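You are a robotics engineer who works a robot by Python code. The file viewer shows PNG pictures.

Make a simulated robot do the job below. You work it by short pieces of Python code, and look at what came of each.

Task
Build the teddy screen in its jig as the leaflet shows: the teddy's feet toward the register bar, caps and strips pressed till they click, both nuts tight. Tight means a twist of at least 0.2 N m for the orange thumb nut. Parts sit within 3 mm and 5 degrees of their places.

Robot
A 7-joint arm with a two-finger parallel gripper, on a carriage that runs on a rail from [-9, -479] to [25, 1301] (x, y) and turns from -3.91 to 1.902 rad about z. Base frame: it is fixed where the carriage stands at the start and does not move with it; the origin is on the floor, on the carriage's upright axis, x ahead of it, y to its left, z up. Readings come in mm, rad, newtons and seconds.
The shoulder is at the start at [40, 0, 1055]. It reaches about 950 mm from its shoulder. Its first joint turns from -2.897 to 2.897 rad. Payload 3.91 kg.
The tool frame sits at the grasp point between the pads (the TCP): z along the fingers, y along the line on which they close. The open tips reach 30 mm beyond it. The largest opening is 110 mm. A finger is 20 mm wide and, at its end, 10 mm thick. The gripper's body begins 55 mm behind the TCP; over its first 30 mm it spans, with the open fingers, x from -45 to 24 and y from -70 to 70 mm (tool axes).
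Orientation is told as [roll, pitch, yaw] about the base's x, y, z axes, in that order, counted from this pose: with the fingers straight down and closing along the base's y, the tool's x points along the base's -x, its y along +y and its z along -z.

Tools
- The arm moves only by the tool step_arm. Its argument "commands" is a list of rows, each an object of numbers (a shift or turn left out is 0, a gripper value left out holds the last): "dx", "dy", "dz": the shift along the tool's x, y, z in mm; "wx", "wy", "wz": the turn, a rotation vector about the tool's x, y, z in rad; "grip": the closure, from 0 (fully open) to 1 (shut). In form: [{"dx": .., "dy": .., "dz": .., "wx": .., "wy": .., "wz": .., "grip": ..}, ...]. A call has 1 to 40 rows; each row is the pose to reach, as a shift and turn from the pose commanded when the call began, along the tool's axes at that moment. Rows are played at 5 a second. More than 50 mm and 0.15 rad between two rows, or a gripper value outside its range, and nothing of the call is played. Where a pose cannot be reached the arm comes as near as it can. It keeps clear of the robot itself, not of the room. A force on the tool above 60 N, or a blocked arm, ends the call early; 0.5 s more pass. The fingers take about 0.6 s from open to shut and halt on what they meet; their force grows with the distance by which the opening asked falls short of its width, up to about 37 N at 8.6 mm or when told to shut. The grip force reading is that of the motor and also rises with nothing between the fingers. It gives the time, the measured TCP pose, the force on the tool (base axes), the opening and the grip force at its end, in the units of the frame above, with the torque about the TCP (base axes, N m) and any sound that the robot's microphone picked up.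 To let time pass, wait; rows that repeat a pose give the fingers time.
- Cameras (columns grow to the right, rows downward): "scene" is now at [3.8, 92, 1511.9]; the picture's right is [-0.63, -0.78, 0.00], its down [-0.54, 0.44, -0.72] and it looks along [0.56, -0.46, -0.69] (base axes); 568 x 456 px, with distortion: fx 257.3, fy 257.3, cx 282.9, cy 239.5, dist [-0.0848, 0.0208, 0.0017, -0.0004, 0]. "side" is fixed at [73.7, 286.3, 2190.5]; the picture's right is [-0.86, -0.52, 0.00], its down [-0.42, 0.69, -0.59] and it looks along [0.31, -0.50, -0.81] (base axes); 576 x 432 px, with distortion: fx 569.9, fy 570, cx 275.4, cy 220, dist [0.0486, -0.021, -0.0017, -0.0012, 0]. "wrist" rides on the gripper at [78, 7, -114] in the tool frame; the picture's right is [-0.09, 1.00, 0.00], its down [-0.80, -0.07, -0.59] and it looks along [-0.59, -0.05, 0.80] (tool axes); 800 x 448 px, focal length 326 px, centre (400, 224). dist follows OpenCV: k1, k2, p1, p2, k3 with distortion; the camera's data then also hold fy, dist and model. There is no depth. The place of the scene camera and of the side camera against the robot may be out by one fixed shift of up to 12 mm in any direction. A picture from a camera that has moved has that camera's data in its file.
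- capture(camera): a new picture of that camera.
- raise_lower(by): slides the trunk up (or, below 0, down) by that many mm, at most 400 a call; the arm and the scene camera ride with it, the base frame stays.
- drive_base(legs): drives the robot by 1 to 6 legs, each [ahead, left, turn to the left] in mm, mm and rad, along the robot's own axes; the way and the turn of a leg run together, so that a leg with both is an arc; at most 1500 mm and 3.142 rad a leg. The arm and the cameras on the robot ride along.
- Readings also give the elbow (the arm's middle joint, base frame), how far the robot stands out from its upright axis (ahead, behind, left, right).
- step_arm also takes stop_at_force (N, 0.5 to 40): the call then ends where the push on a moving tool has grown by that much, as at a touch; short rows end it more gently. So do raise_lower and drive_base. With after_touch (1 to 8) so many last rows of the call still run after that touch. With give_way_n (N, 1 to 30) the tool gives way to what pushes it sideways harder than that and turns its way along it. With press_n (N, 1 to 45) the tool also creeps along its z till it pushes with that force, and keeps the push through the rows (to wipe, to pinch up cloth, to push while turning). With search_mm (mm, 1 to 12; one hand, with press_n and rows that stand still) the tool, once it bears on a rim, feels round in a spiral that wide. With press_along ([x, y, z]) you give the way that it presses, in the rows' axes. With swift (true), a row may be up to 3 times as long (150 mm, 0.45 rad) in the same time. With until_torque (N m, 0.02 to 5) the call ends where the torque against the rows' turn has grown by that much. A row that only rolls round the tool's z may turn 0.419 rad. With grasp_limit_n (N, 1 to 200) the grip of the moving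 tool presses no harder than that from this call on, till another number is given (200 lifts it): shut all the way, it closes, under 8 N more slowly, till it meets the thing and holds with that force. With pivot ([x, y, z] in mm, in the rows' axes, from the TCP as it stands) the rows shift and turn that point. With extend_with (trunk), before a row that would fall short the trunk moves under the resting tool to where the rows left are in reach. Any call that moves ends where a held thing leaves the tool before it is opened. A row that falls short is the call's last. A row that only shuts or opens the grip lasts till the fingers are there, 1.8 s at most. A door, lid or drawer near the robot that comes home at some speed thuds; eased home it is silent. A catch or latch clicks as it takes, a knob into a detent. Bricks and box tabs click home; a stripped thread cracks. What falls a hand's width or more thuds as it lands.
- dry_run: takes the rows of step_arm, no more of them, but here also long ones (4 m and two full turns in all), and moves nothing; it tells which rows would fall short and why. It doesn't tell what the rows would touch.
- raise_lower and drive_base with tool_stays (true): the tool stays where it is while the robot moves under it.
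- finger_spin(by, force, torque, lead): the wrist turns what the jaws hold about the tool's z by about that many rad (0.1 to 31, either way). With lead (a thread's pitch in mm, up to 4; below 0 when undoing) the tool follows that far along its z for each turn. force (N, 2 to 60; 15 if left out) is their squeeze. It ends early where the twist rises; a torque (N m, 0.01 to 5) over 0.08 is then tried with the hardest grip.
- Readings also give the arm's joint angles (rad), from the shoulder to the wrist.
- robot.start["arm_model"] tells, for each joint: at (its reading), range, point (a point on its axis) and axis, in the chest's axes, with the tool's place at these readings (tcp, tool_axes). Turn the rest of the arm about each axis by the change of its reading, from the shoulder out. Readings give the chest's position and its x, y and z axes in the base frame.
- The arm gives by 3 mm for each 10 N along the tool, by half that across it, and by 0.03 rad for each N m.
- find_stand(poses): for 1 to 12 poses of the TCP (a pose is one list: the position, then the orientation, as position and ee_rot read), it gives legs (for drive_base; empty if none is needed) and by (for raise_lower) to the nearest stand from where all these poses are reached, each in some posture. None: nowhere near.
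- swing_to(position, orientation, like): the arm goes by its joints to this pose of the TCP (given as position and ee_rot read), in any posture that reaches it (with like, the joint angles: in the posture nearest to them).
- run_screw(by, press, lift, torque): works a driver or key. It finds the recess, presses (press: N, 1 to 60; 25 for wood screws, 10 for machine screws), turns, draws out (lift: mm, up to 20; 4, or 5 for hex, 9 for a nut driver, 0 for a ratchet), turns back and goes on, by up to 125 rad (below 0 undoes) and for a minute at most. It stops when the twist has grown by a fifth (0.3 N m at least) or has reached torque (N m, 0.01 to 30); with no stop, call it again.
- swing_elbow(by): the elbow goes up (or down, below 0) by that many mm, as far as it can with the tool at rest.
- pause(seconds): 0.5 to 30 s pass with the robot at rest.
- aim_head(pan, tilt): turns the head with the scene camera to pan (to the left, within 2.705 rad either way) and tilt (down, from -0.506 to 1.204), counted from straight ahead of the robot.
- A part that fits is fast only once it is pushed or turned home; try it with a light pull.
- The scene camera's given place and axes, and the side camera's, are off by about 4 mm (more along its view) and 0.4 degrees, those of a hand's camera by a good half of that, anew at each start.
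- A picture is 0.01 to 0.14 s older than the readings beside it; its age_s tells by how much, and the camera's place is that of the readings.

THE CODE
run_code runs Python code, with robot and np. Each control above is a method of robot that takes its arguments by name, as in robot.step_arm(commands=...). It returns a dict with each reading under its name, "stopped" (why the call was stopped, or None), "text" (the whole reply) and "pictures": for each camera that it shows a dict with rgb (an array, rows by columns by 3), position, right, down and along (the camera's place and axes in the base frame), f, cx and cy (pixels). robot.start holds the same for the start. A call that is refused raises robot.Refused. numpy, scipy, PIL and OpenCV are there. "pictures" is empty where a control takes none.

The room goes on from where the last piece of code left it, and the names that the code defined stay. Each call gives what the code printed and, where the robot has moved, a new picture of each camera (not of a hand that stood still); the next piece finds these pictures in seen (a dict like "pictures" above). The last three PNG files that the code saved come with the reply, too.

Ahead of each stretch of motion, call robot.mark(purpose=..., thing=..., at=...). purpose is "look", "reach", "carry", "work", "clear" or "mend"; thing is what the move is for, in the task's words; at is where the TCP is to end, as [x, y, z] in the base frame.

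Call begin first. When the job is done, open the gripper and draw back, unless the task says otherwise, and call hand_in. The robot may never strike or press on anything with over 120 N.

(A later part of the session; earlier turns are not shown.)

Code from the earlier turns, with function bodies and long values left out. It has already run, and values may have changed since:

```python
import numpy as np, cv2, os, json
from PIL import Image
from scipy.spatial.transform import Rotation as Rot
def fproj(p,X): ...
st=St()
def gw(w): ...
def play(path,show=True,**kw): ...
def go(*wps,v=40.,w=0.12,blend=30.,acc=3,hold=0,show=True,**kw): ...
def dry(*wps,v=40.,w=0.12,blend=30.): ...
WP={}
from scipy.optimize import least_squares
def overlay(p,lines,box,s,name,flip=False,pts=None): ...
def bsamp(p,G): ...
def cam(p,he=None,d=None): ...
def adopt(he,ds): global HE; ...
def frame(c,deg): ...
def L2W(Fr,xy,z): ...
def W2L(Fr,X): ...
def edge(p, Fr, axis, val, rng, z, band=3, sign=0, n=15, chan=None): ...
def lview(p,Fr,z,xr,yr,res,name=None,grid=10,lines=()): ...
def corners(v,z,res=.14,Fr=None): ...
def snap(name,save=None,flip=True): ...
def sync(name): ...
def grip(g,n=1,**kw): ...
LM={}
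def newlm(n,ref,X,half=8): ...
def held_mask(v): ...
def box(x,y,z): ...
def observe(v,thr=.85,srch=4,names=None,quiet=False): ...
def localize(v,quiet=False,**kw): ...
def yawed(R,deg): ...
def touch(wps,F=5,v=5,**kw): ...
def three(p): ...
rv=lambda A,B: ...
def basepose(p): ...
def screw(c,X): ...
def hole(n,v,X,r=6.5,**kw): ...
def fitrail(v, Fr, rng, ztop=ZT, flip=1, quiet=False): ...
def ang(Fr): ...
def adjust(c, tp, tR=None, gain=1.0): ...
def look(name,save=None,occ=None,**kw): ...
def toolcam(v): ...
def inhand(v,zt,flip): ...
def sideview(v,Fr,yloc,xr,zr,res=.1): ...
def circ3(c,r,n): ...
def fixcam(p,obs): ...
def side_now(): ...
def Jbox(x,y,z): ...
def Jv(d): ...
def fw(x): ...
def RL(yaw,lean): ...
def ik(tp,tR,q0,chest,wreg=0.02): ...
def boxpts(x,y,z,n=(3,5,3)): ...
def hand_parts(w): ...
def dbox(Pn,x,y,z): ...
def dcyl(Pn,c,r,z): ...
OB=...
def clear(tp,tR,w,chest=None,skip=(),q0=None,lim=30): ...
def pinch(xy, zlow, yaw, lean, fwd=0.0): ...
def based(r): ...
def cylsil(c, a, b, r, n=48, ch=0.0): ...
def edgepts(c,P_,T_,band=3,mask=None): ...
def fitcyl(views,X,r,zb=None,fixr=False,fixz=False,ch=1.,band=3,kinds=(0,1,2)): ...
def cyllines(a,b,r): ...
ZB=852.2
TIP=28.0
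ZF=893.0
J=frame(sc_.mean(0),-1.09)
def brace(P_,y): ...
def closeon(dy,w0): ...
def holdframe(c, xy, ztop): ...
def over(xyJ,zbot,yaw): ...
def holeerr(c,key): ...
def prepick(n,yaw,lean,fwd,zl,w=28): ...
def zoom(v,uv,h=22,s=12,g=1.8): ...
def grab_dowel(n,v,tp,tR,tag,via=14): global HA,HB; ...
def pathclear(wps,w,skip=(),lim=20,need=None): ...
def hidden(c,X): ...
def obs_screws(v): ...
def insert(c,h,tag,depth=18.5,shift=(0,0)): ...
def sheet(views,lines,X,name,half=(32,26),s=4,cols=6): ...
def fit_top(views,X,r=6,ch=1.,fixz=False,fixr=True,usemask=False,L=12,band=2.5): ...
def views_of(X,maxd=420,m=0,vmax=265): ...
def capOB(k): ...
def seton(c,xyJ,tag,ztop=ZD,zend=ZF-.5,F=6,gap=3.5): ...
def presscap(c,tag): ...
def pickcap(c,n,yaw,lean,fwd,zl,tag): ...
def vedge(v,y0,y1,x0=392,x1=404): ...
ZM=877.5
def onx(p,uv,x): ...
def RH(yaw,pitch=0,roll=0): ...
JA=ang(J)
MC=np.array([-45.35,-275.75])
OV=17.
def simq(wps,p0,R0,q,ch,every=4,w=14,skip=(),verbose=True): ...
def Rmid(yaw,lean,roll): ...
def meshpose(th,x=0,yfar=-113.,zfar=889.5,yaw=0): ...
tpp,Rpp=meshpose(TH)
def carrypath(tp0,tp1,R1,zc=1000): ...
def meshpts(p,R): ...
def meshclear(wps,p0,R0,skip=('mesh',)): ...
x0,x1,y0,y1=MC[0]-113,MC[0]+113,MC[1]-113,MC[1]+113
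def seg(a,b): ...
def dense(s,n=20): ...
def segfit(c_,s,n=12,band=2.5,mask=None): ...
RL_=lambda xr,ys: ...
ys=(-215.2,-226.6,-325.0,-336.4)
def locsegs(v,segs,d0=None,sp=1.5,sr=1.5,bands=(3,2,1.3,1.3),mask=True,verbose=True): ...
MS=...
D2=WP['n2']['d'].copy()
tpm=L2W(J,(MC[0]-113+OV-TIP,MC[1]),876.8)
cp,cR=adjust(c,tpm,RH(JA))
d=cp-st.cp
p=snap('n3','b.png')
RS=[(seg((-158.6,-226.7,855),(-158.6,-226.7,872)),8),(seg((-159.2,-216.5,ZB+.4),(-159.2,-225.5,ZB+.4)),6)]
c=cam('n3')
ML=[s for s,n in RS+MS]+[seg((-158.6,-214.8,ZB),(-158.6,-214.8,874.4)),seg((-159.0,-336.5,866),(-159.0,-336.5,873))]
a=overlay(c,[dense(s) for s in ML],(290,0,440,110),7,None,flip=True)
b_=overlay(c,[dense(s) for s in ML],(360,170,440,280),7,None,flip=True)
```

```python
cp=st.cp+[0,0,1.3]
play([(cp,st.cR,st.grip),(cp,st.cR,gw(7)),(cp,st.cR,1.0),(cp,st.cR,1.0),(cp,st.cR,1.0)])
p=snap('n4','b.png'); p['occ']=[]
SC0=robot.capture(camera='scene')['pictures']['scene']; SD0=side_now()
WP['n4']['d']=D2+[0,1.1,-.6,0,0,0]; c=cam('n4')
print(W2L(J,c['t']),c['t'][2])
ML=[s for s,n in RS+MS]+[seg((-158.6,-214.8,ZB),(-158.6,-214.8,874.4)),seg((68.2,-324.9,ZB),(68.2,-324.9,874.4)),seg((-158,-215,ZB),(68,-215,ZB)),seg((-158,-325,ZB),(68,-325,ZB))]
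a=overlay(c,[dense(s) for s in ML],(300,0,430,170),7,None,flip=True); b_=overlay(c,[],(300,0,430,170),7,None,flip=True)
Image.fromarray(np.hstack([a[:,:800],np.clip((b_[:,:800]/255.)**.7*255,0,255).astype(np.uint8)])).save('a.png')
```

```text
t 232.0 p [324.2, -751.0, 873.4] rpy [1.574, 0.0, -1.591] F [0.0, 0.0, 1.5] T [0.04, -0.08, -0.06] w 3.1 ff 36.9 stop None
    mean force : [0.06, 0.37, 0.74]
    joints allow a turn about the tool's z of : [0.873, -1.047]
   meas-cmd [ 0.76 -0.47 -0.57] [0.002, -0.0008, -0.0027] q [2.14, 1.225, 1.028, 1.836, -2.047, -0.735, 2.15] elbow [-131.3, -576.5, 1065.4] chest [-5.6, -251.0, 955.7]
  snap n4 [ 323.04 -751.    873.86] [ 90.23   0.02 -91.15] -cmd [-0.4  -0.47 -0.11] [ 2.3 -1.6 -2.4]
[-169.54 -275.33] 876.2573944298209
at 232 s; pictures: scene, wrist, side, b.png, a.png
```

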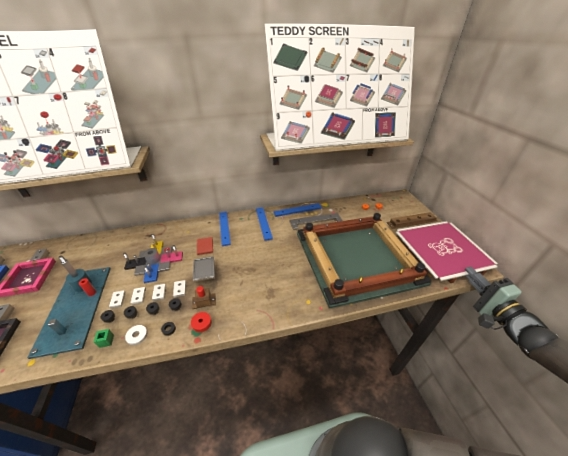

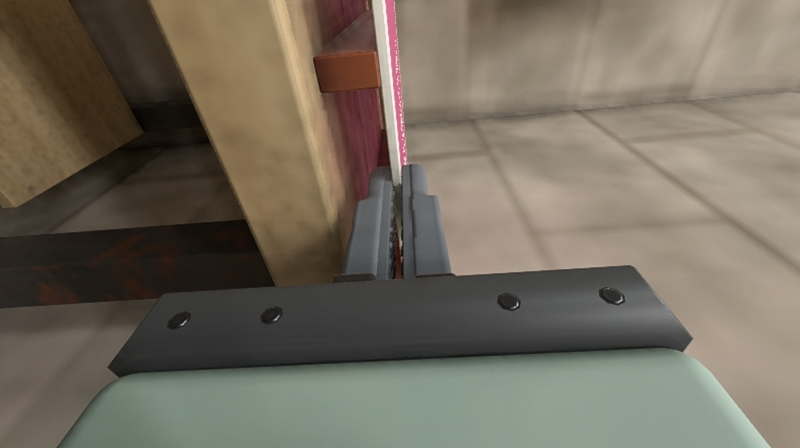

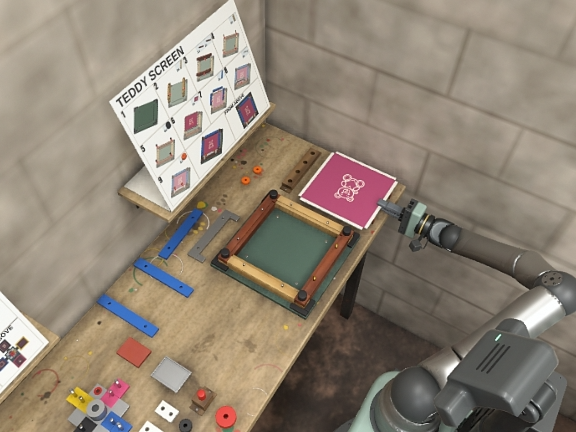

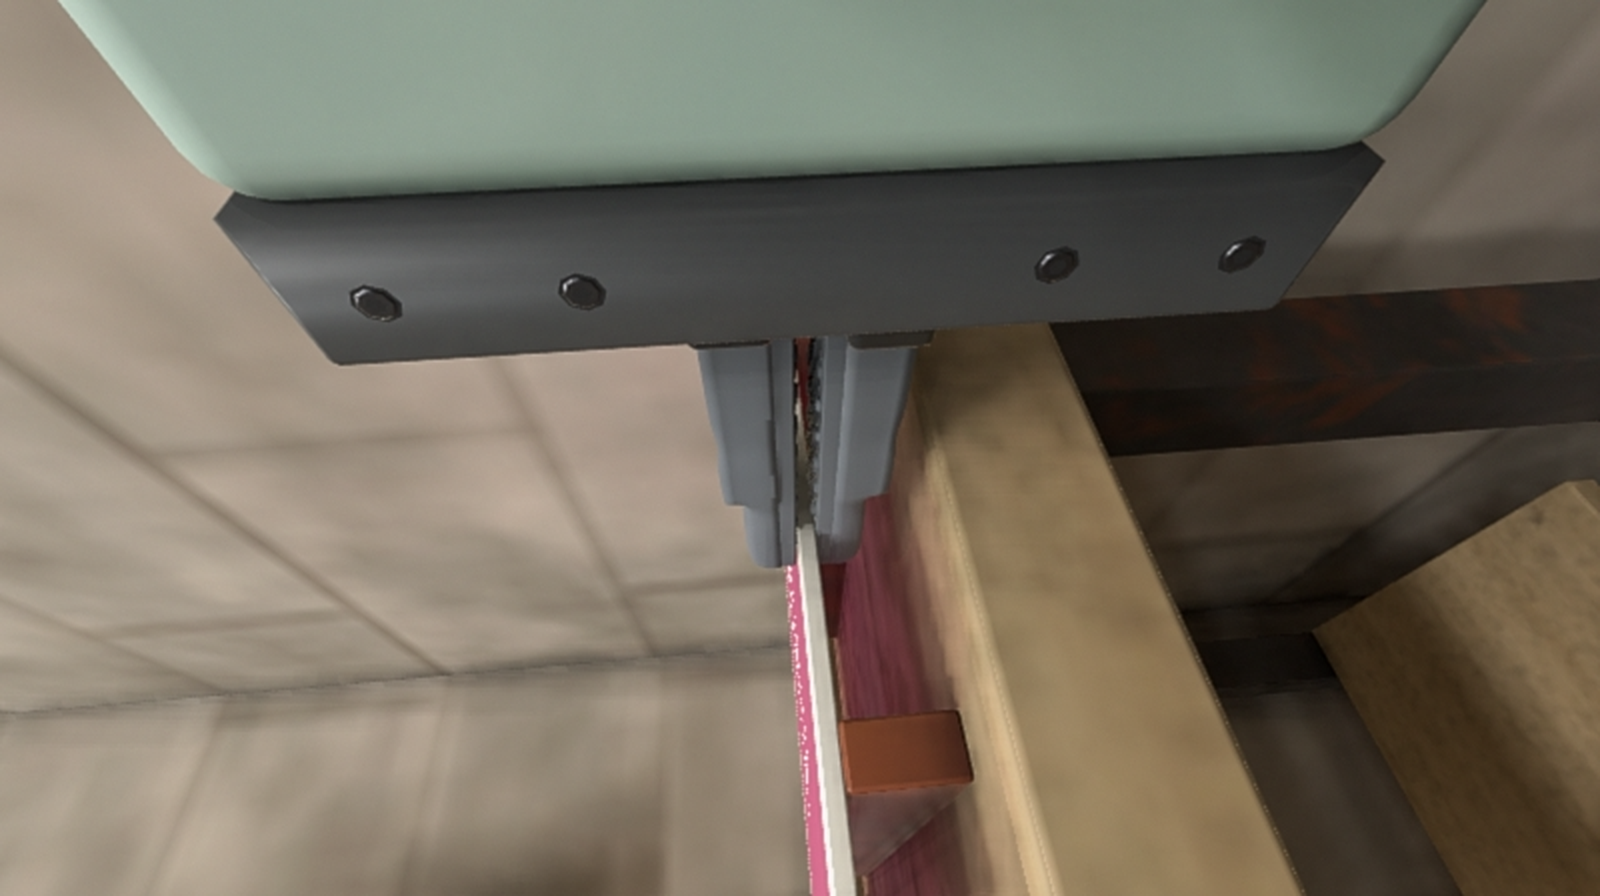

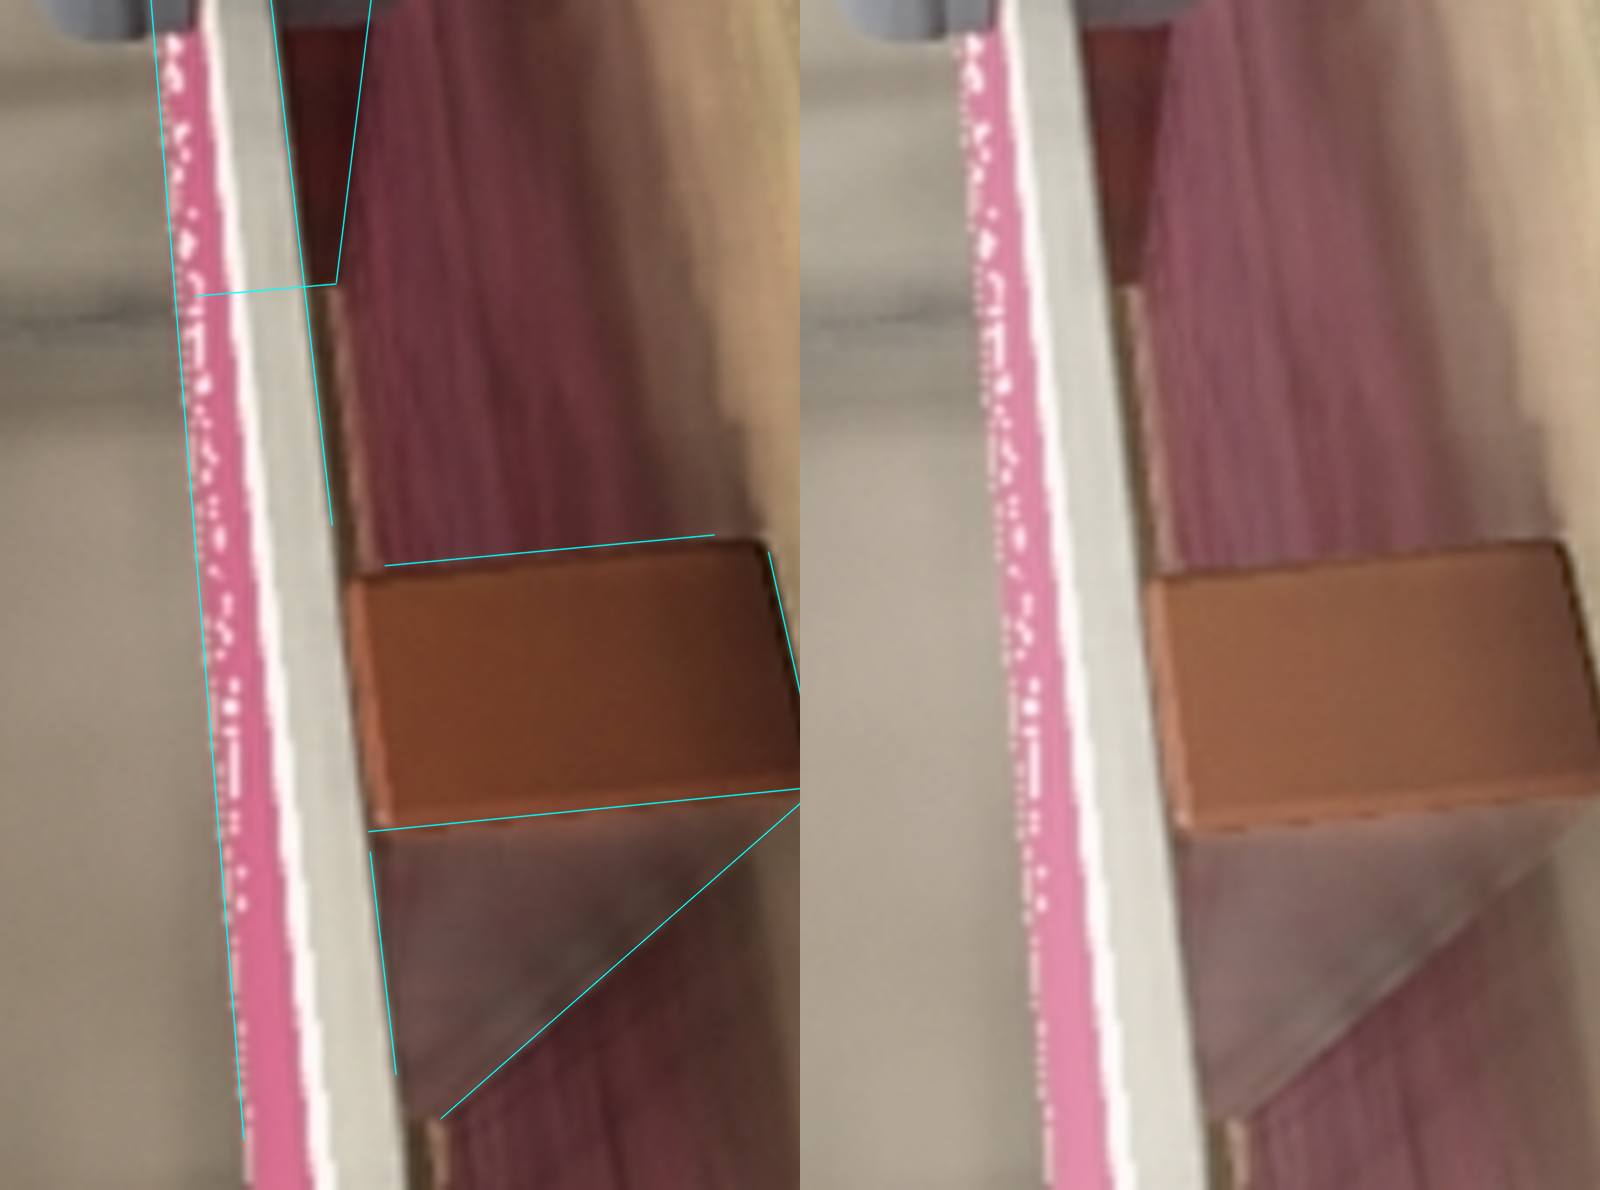

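```python
WP['n4']['d']=D2+[0,.8,-.6,0,0,0]; c=cam('n4')
Rm=np.c_[Jv((0,1,0)),[0,0,1.],Jv((1,0,0))]
Mt=c['R'].T@(L2W(J,MC,875.9)-c['t']); MR=c['R'].T@Rm; print(Mt,Rot.from_matrix(MR).as_rotvec())
for n in ['nose','ear1','ear2','foot1','flower']: LM[n]['dead']=True
OB.pop('mesh')
CP=carrypath(tpm,tpp,Rpp)
W2=[(st.cp+[0,2,42],None)]+CP+[(tpp+[0,4,34],Rpp)]
meshclear(W2,st.cp,st.cR); r=dry(*W2,(tpp,Rpp),(tpp+[0,0,8],RH(JA-90,50))); assert 'every row' in r['text']
pathclear(W2,4)
robot.mark(purpose='carry',thing='mesh',at=tpp.round(1).tolist())
go(*W2,v=28,w=.085,acc=5)
p=snap('n5','b.png'); p['occ']=[]
c=cam('n5'); print(W2L(J,c['t']),c['t'][2])
```

```text
[  0.07  -0.26 124.19] [-0.  0. -0.]
[(13, 'dFR'), (13, 'dNR'), (16, 'blocks'), (20, 'studs'), (21, 'jig'), (23, 'steel'), (25, 'frame'), (29, 'right')]
27 every row is in reach
clear: [(16, ('fing', 'bench'))] q[0.42, 0.73, 0.82, 1.93, 1.58, -2.01, 1.0] e0.0 reach484
t 238.4 p [501.7, -354.5, 961.7] rpy [1.411, -0.001, 3.125] F [0.6, -0.7, -1.2] T [0.09, 0.0, -0.01] w 3.2 ff 36.7 stop None
    joints allow a turn about the tool's z of : [1.92, -4.014]
   meas-cmd [-1.24 -0.78 -0.36] [0.0027, 0.001, 0.0024] q [0.237, 0.632, 0.565, 1.936, 1.677, -1.843, 0.991] elbow [285.5, -289.7, 1245.0] chest [-3.2, -250.8, 954.3]
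  snap n5 [ 502.37 -354.24  960.76] [ 80.86  -0.09 179.03] -cmd [-0.57 -0.52 -1.3 ] [2.5 1.5 2.2]
[ -0.63 124.31] 960.7610294101395
at 238 s; pictures: scene, wrist, side, b.png
```

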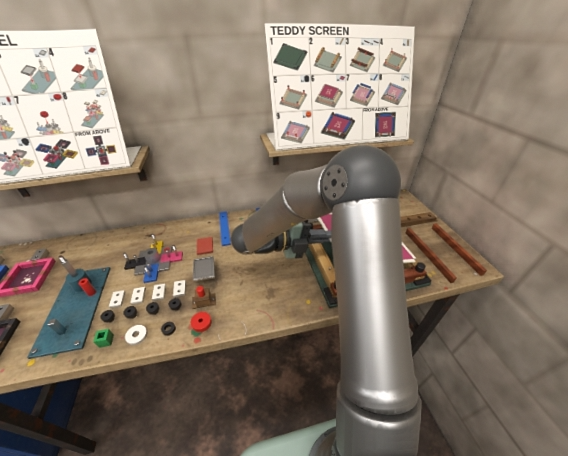

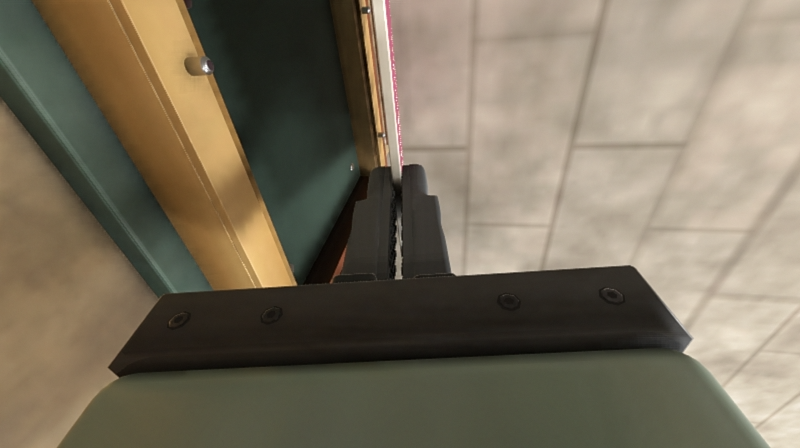

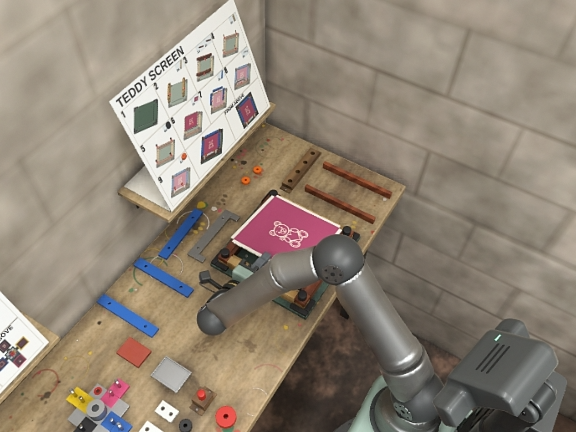

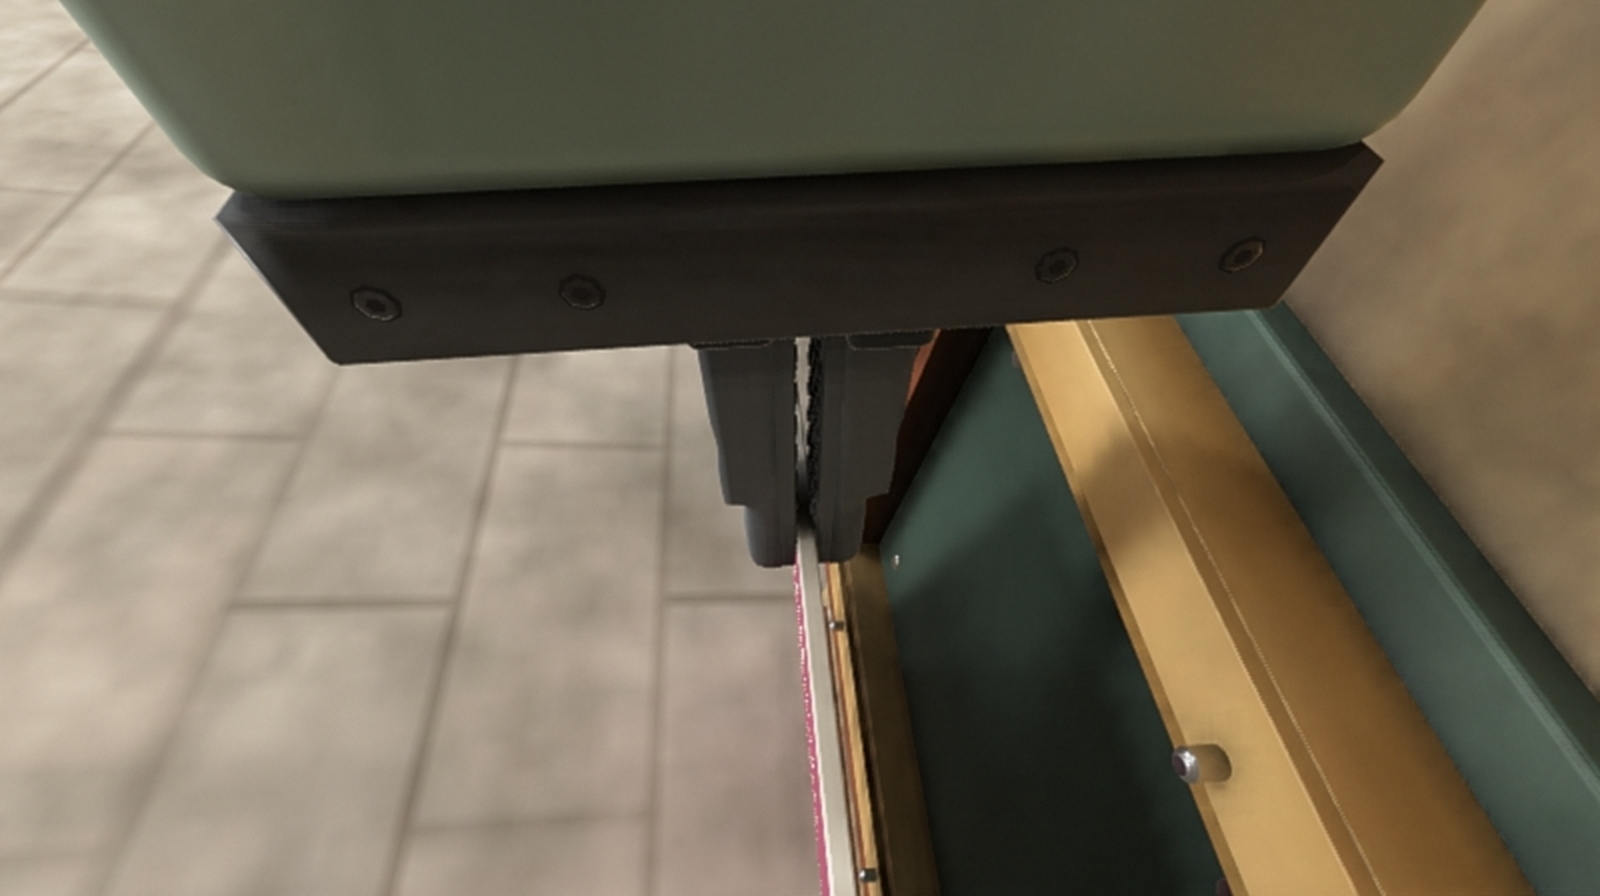

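```python
def studl(x,y,top=901.): 
    a=L2W(J,(x,y),ZF); b=L2W(J,(x,y),top); return [circ3(a,3,b-a),circ3(b-[0,0,1],3,b-a),circ3(b,2,b-a)]
FL_=[seg((-60,135,ZF),(95,135,ZF)),seg((-60,114,ZF),(95,114,ZF)),seg((-60,105,889.5),(95,105,889.5)),seg((-60,135,864.2),(95,135,864.2)),
     seg((-100,-105,889.5),(100,-105,889.5)),seg((-100,-114,ZF),(100,-114,ZF)),seg((-100,-135,ZF),(100,-135,ZF)),seg((-100,-105,864.2),(100,-105,864.2)),seg((-105,-100,864.2),(-105,80,864.2))]
def meshlines(c,sag=0.,roll=0.):
    Rs=Rot.from_rotvec([sag,0,roll]).as_matrix(); pv=np.array([0,0,20.])
    def T(P_): return ((np.array(P_,float)@MR.T+Mt-pv)@Rs.T+pv)@c['R'].T+c['t']
    return T,[T([(-103,1.55,-113),(103,1.55,-113)]),T([(-103,-1.55,-113),(103,-1.55,-113)]),T([(-103,1.55,113),(103,1.55,113)]),T([(-103,1.55,-104),(103,1.55,-104)])]
def showv(c,extra=[],name='a.png'):
    L=[dense(s) for s in FL_+extra]+studl(60,120)+studl(60,-120)+studl(-60,-120)
    a=overlay(c,L,(330,0,420,175),6,None,flip=True); b_=overlay(c,L,(90,0,265,175),6,None,flip=True)
    Image.fromarray(np.hstack([a,b_])).save(name)
T,ml=meshlines(c,0.0)
showv(c,ml)
```

```text
at 238 s; pictures: a.png
```

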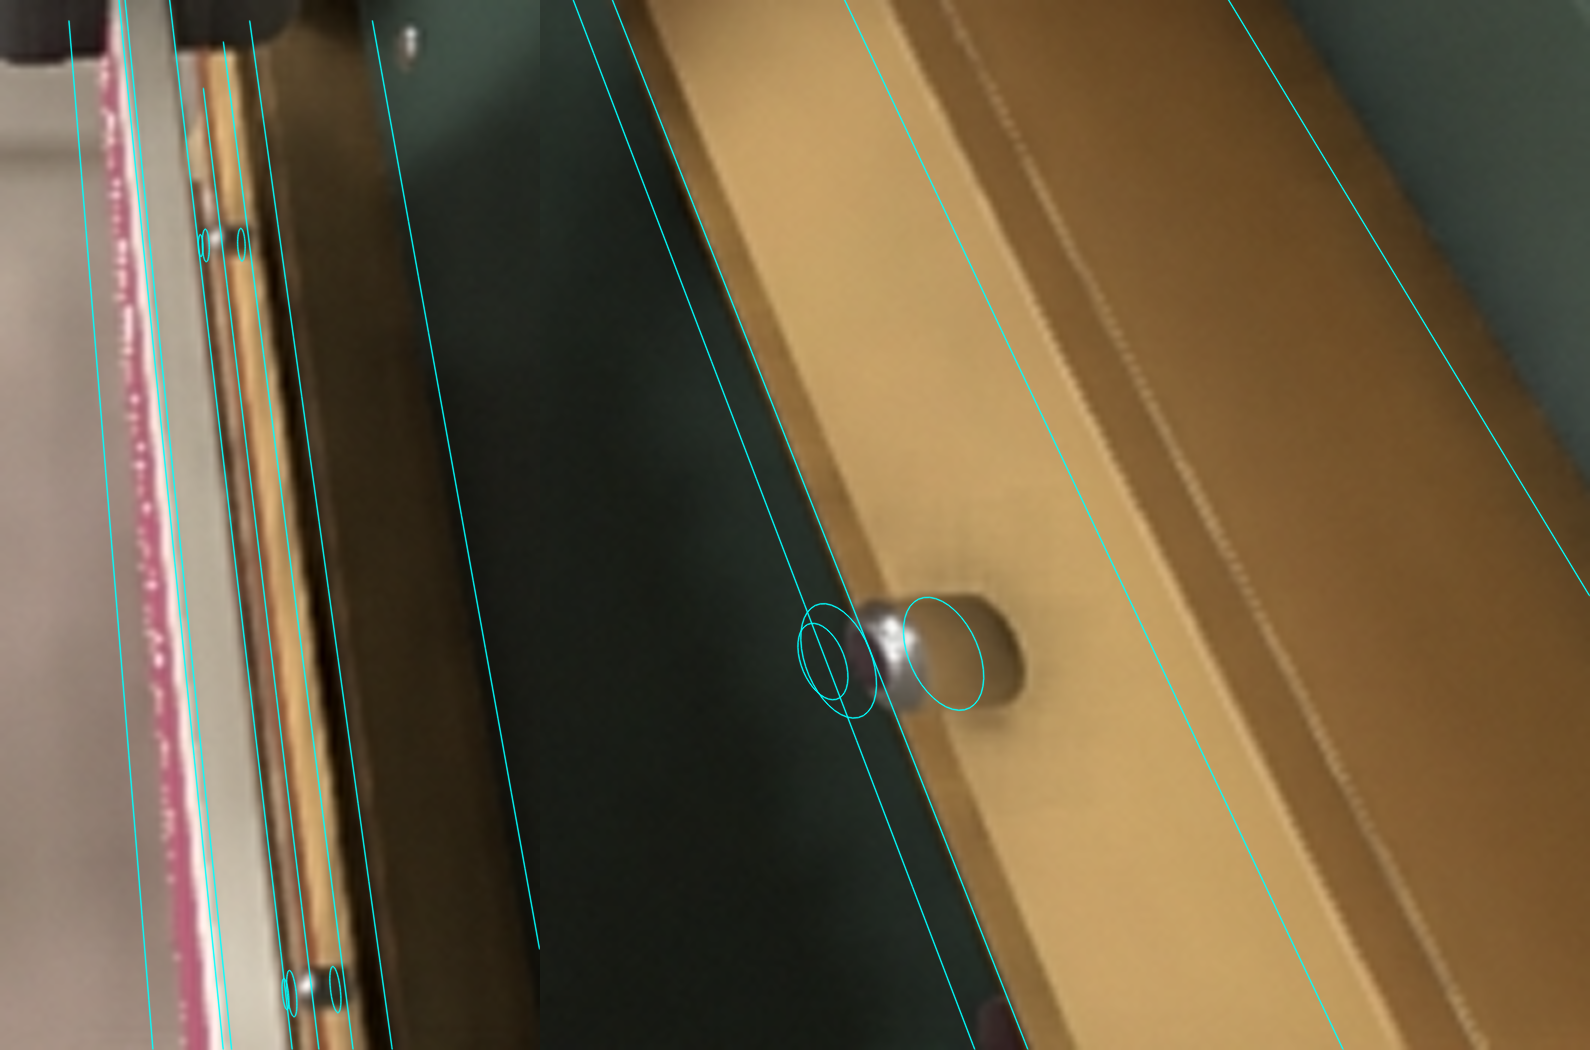

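```python
def studsegs(c_,x,y,z0=ZF+1,z1=899.3,r=3.,n=5):
    a=L2W(J,(x,y),z0); v=a-c_['position']; v[2]=0; v/=np.linalg.norm(v); u=np.array([-v[1],v[0],0])
    return [(np.array([a+s*r*u,a+s*r*u+[0,0,z1-z0]]),n) for s in(1,-1)]
WP['n5']['d']=np.array([0,-2.8,2.6,0,0,0]); c=cam('n5')
def framesegs(c_):
    return [(seg((-20,134.8,ZF-.2),(75,134.8,ZF-.2)),12),(seg((-20,114.2,ZF-.1),(50,114.2,ZF-.1)),10),(seg((-20,105.2,889.4),(50,105.2,889.4)),10),(seg((0,135,864.4),(70,135,864.4)),8),
            (seg((-85,-114.2,ZF),(55,-114.2,ZF)),10),(seg((-105,-95,864.2),(-105,20,864.2)),10)]+studsegs(c_,60,120,z1=897)+studsegs(c_,60,-120,z1=896)+studsegs(c_,-60,-120,z1=896)
c=locsegs('n5',framesegs(c),d0=WP['n5']['d'],sp=4,sr=2.5,bands=(3,2.5,1.5,1.3))
print(W2L(J,c['t']),c['t'][2],(c['R'].T@Rpp).round(4).tolist())
def fitsag(c_,v):
    best=None
    def f(x):
        T,ml=meshlines(c_,x[0],x[1]); 
        return np.concatenate([((fproj(c_,dense(s,14))-e)*nr).sum(1)*w for s,(e,nr,w) in zip([T([(-75,1.55,113),(65,1.55,113)]),T([(20,-1.55,-113),(72,-1.55,-113)])],E)])
    x=np.array([.018,0.])
    for band in (3,2,1.3):
        T,ml=meshlines(c_,*x); E=[segfit(c_,s,14,band)[1:] for s in [T([(-75,1.55,113),(65,1.55,113)]),T([(20,-1.55,-113),(72,-1.55,-113)])]]
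        x=least_squares(f,x,loss='soft_l1',f_scale=.3).x
    return x
sg=fitsag(c,'n5'); print('sag,roll',sg)
T,ml=meshlines(c,*sg); showv(c,ml)
def corners(T): 
    P_=T([(-113,-1.55,113),(113,-1.55,113),(-113,-1.55,-113),(113,-1.55,-113)]); return np.c_[W2L(J,P_),P_[:,2]]
print(corners(T))
```

```text
d [ 0.37  0.56  9.13 26.97 -1.75  1.36] +- [0.12 0.25 0.31 1.13 1.52 0.42]
res [(0.31, 11.6), (-0.08, 1.0), (-0.12, 9.4), (-0.55, 6.4), (0.05, 9.0), (-0.22, 3.1), (-0.13, 3.5), (0.22, 3.7), (0.07, 5.0), (0.57, 5.0), (-0.61, 5.0), (-0.41, 5.0)]
[ -0.28 124.88] 969.8937171625541 [[1.0, -0.0007, -0.0035], [0.0008, 0.9996, 0.0294], [0.0035, -0.0294, 0.9996]]
sag,roll [ 0.02 -0.  ]
[[-112.23 -107.43  919.42]
 [ 113.76 -106.2   918.97]
 [-113.34  113.63  966.39]
 [ 112.65  114.86  965.94]]
at 238 s; pictures: a.png
```

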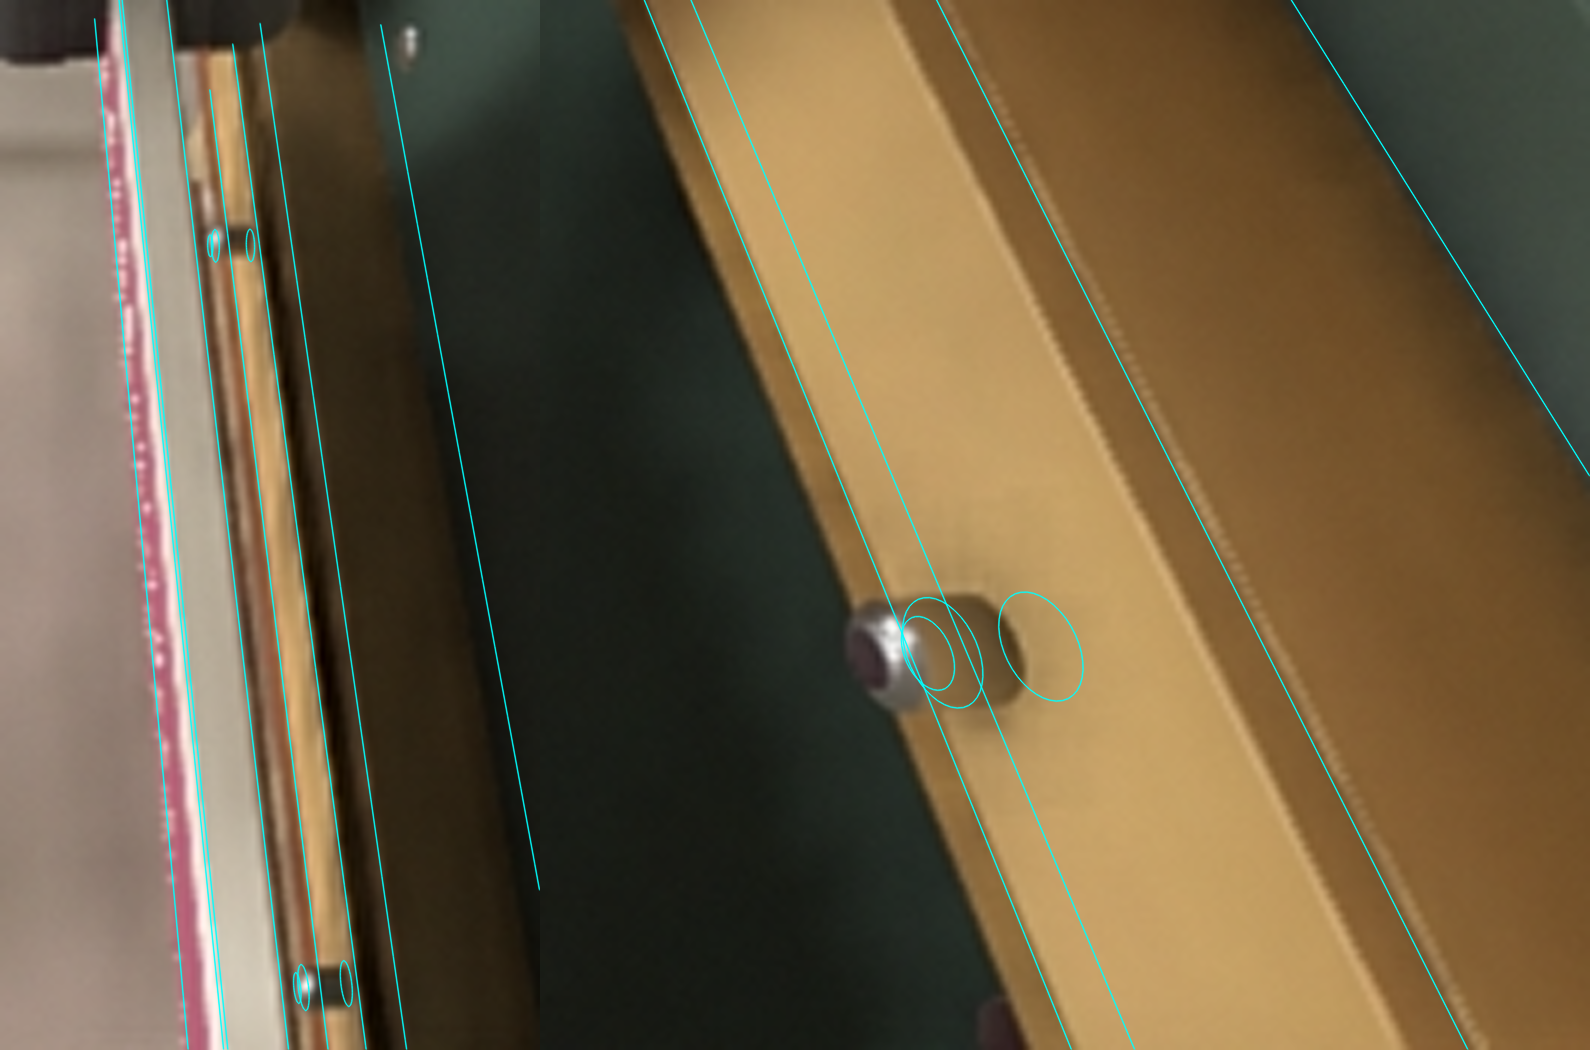

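```python
def unflip(X,Y,box,s):
    x0_,y0_,x1_,y1_=box; return np.array([x1_-(X+.5)/s-.5,y1_-(Y+.5)/s-.5])
pts=[(L2W(J,(60,120),901),unflip(869-540,657,(90,0,265,175),6)),(L2W(J,(-60,-120),897),unflip(233,243,(330,0,420,175),6)),(L2W(J,(60,-120),897),unflip(327,987,(330,0,420,175),6))]
def locpts(v,pts,d0=np.zeros(6),sp=2,sr=1.5,mu=np.zeros(6)):
    f=lambda y:np.concatenate([(fproj(cam(v,None,y),X)[0]-uv)/.4 for X,uv in pts]+[(y-mu)/np.array([sp]*3+[sr]*3)])
    s_=least_squares(f,d0); print(s_.x,s_.fun.round(1)); return s_.x
d0=locpts('n5',pts,mu=np.array([0,-1.5,2.5,0,0,0]))
WP['n5']['d']=d0; c=cam('n5')
c=locsegs('n5',framesegs(c),d0=d0,sp=4,sr=2.5,bands=(1.8,1.5,1.3))
print(W2L(J,c['t']),c['t'][2],(c['R'].T@Rpp).round(4).tolist())
sg=fitsag(c,'n5'); print('sag,roll',sg.round(4).tolist())
T,ml=meshlines(c,*sg); showv(c,ml); print(corners(T))
```

```text
[-0.09 -0.77  2.55  0.2  -0.25  0.7 ] [ 0.1  0.2 -0.4  0.3  0.2 -0.7 -0.   0.4  0.   0.1 -0.2  0.5]
d [-0.47 -2.43  0.71 -2.92 -1.48  1.15] +- [0.1  0.19 0.22 0.88 1.33 0.34]
res [(-0.12, 12.0), (-0.43, 9.1), (0.45, 9.6), (0.25, 6.2), (-0.06, 9.0), (-0.21, 1.0), (-0.2, 4.9), (0.21, 5.0), (-0.52, 5.0), (0.13, 5.0), (-0.06, 5.0), (0.35, 5.0)]
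[ -1.05 121.87] 961.469042628122 [[1.0, -0.0005, -0.0033], [0.0005, 1.0, -0.0004], [0.0033, 0.0004, 1.0]]
sag,roll [0.0236, -0.0003]
[[-113.05 -111.82  917.93]
 [ 112.95 -110.65  917.51]
 [-114.12  110.54  958.27]
 [ 111.88  111.71  957.85]]
at 238 s; pictures: a.png
```

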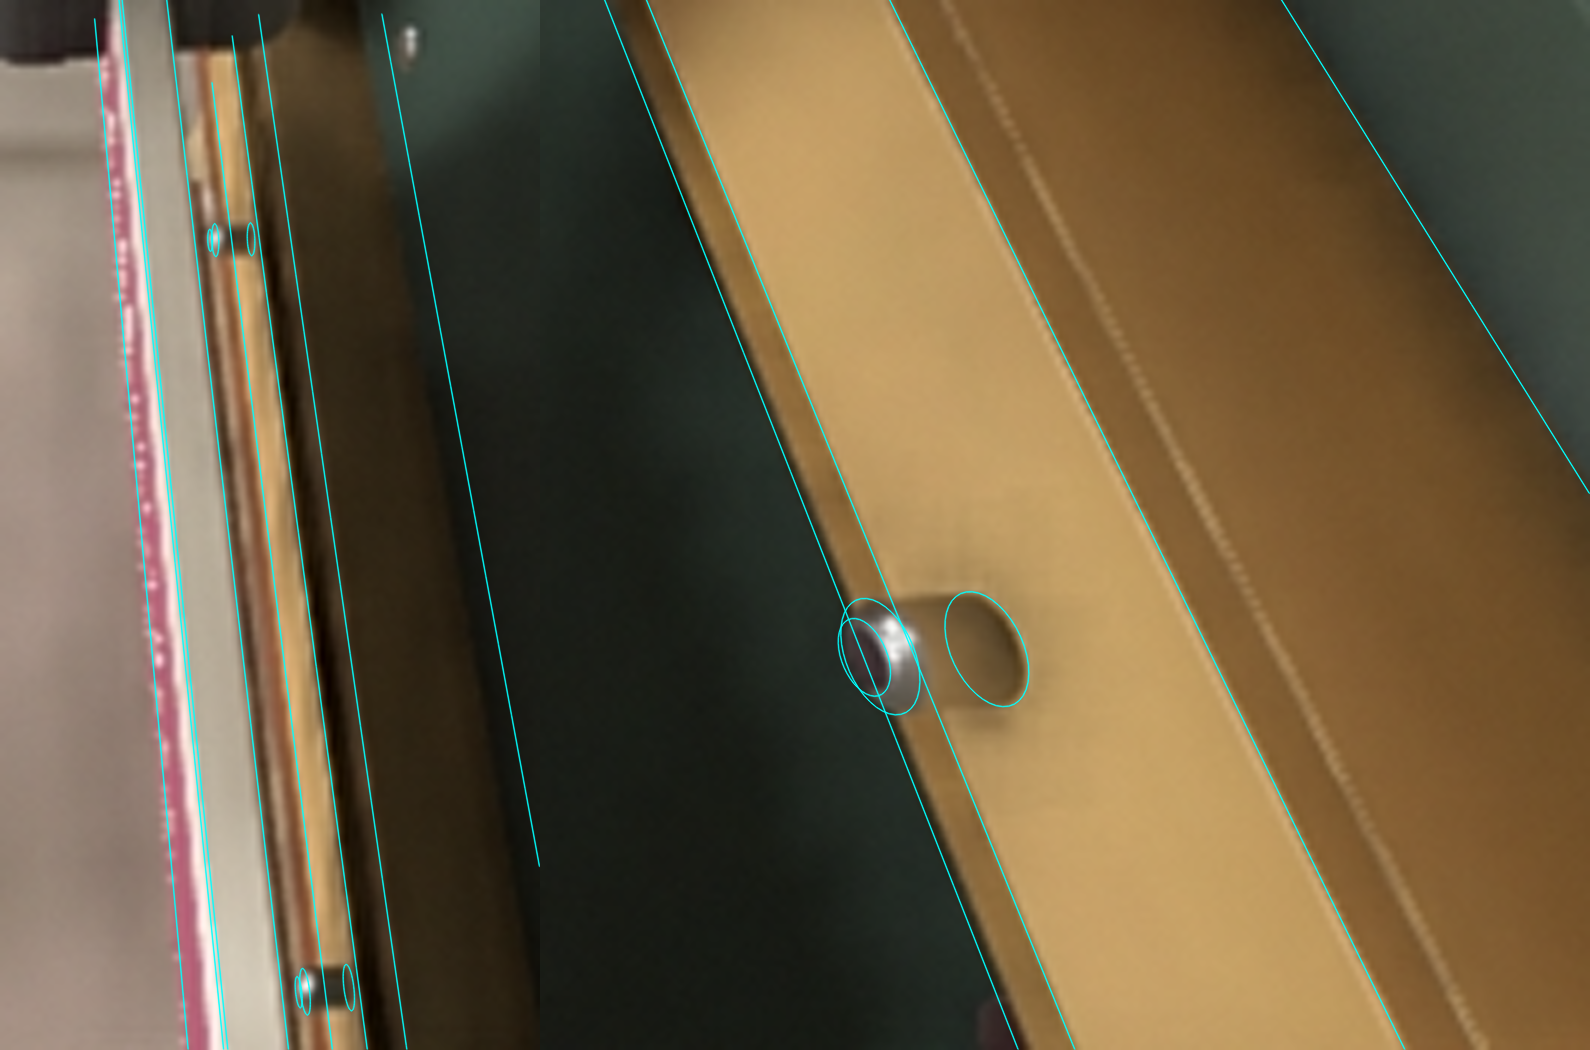

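```python
WP['n5']['d']=(WP['n5']['d']+d0)/2; c=cam('n5'); D5=WP['n5']['d'].copy()
def meshaim(c,sg,yfar,zfar,x=0.,gain=1.):
    T,_=meshlines(c,*sg); P_=T([(-113,-1.55,113),(113,-1.55,113),(0,-1.55,113),(0,-1.55,-113)])
    ex=P_[1]-P_[0]; ex/=np.linalg.norm(ex); w_=np.cross(ex,Jv((1,0,0)))*gain; Rc=Rot.from_rotvec(w_).as_matrix()
    far=Rc@(P_[2]-c['t'])+c['t']; tp=c['t']+(L2W(J,(x,yfar),zfar)-far)*[gain,gain,1]
    return adjust(c,tp,Rc@c['R'])
cp,cR=meshaim(c,sg,-110.,895.5); print(cp-st.cp,Rot.from_matrix(cR@st.cR.T).as_rotvec().round(4).tolist())
go((st.cp+(cp-st.cp)*[1,1,.3],cR),(cp,cR),v=7,blend=3,acc=2)
def lookm(tag):
    global sg
    p=snap(tag,'b.png'); p['occ']=[]; p['d']=D5.copy(); c=cam(tag)
    c=locsegs(tag,framesegs(c),d0=D5,sp=3,sr=1.5,bands=(2.2,1.8,1.5,1.3))
    sg=fitsag(c,tag); T,ml=meshlines(c,*sg); showv(c,ml); print('sag',sg.round(4).tolist()); print(corners(T)); return c
c=lookm('n6')
```

```text
[  1.01   0.32 -22.78] [-0.0, -0.0025, -0.0049]
t 239.9 p [501.7, -353.8, 938.2] rpy [1.411, 0.001, 3.125] F [0.1, -0.1, -0.1] T [0.03, -0.02, -0.01] w 3.2 ff 37.0 stop None
    joints allow a turn about the tool's z of : [1.92, -4.014]
   meas-cmd [-2.24 -0.4  -1.08] [0.0027, 0.0014, 0.0074] q [0.124, 0.644, 0.417, 1.941, 1.716, -1.766, 1.031] elbow [287.9, -266.5, 1237.5] chest [-3.2, -250.8, 954.5]
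  snap n6 [ 501.78 -354.81  937.99] [ 80.89   0.01 179.01] -cmd [-2.16 -1.42 -1.28] [1.9 2.3 6.6]
d [-0.3  -3.63  0.11  0.79 -0.16 -2.21] +- [0.08 0.18 0.15 0.7  1.05 0.39]
res [(-0.24, 12.0), (-0.14, 9.6), (0.63, 9.6), (0.14, 7.0), (-0.14, 9.0), (0.0, 0.0), (-0.37, 4.3), (0.37, 4.3), (0.0, 0.0), (-0.07, 4.6), (0.13, 5.0), (-0.24, 3.3)]
sag [0.0218, -0.0016]
[[-114.32 -113.13  894.35]
 [ 111.68 -112.78  893.68]
 [-114.55  109.19  934.98]
 [ 111.45  109.54  934.31]]
at 240 s; pictures: scene, wrist, side, b.png, a.png
```

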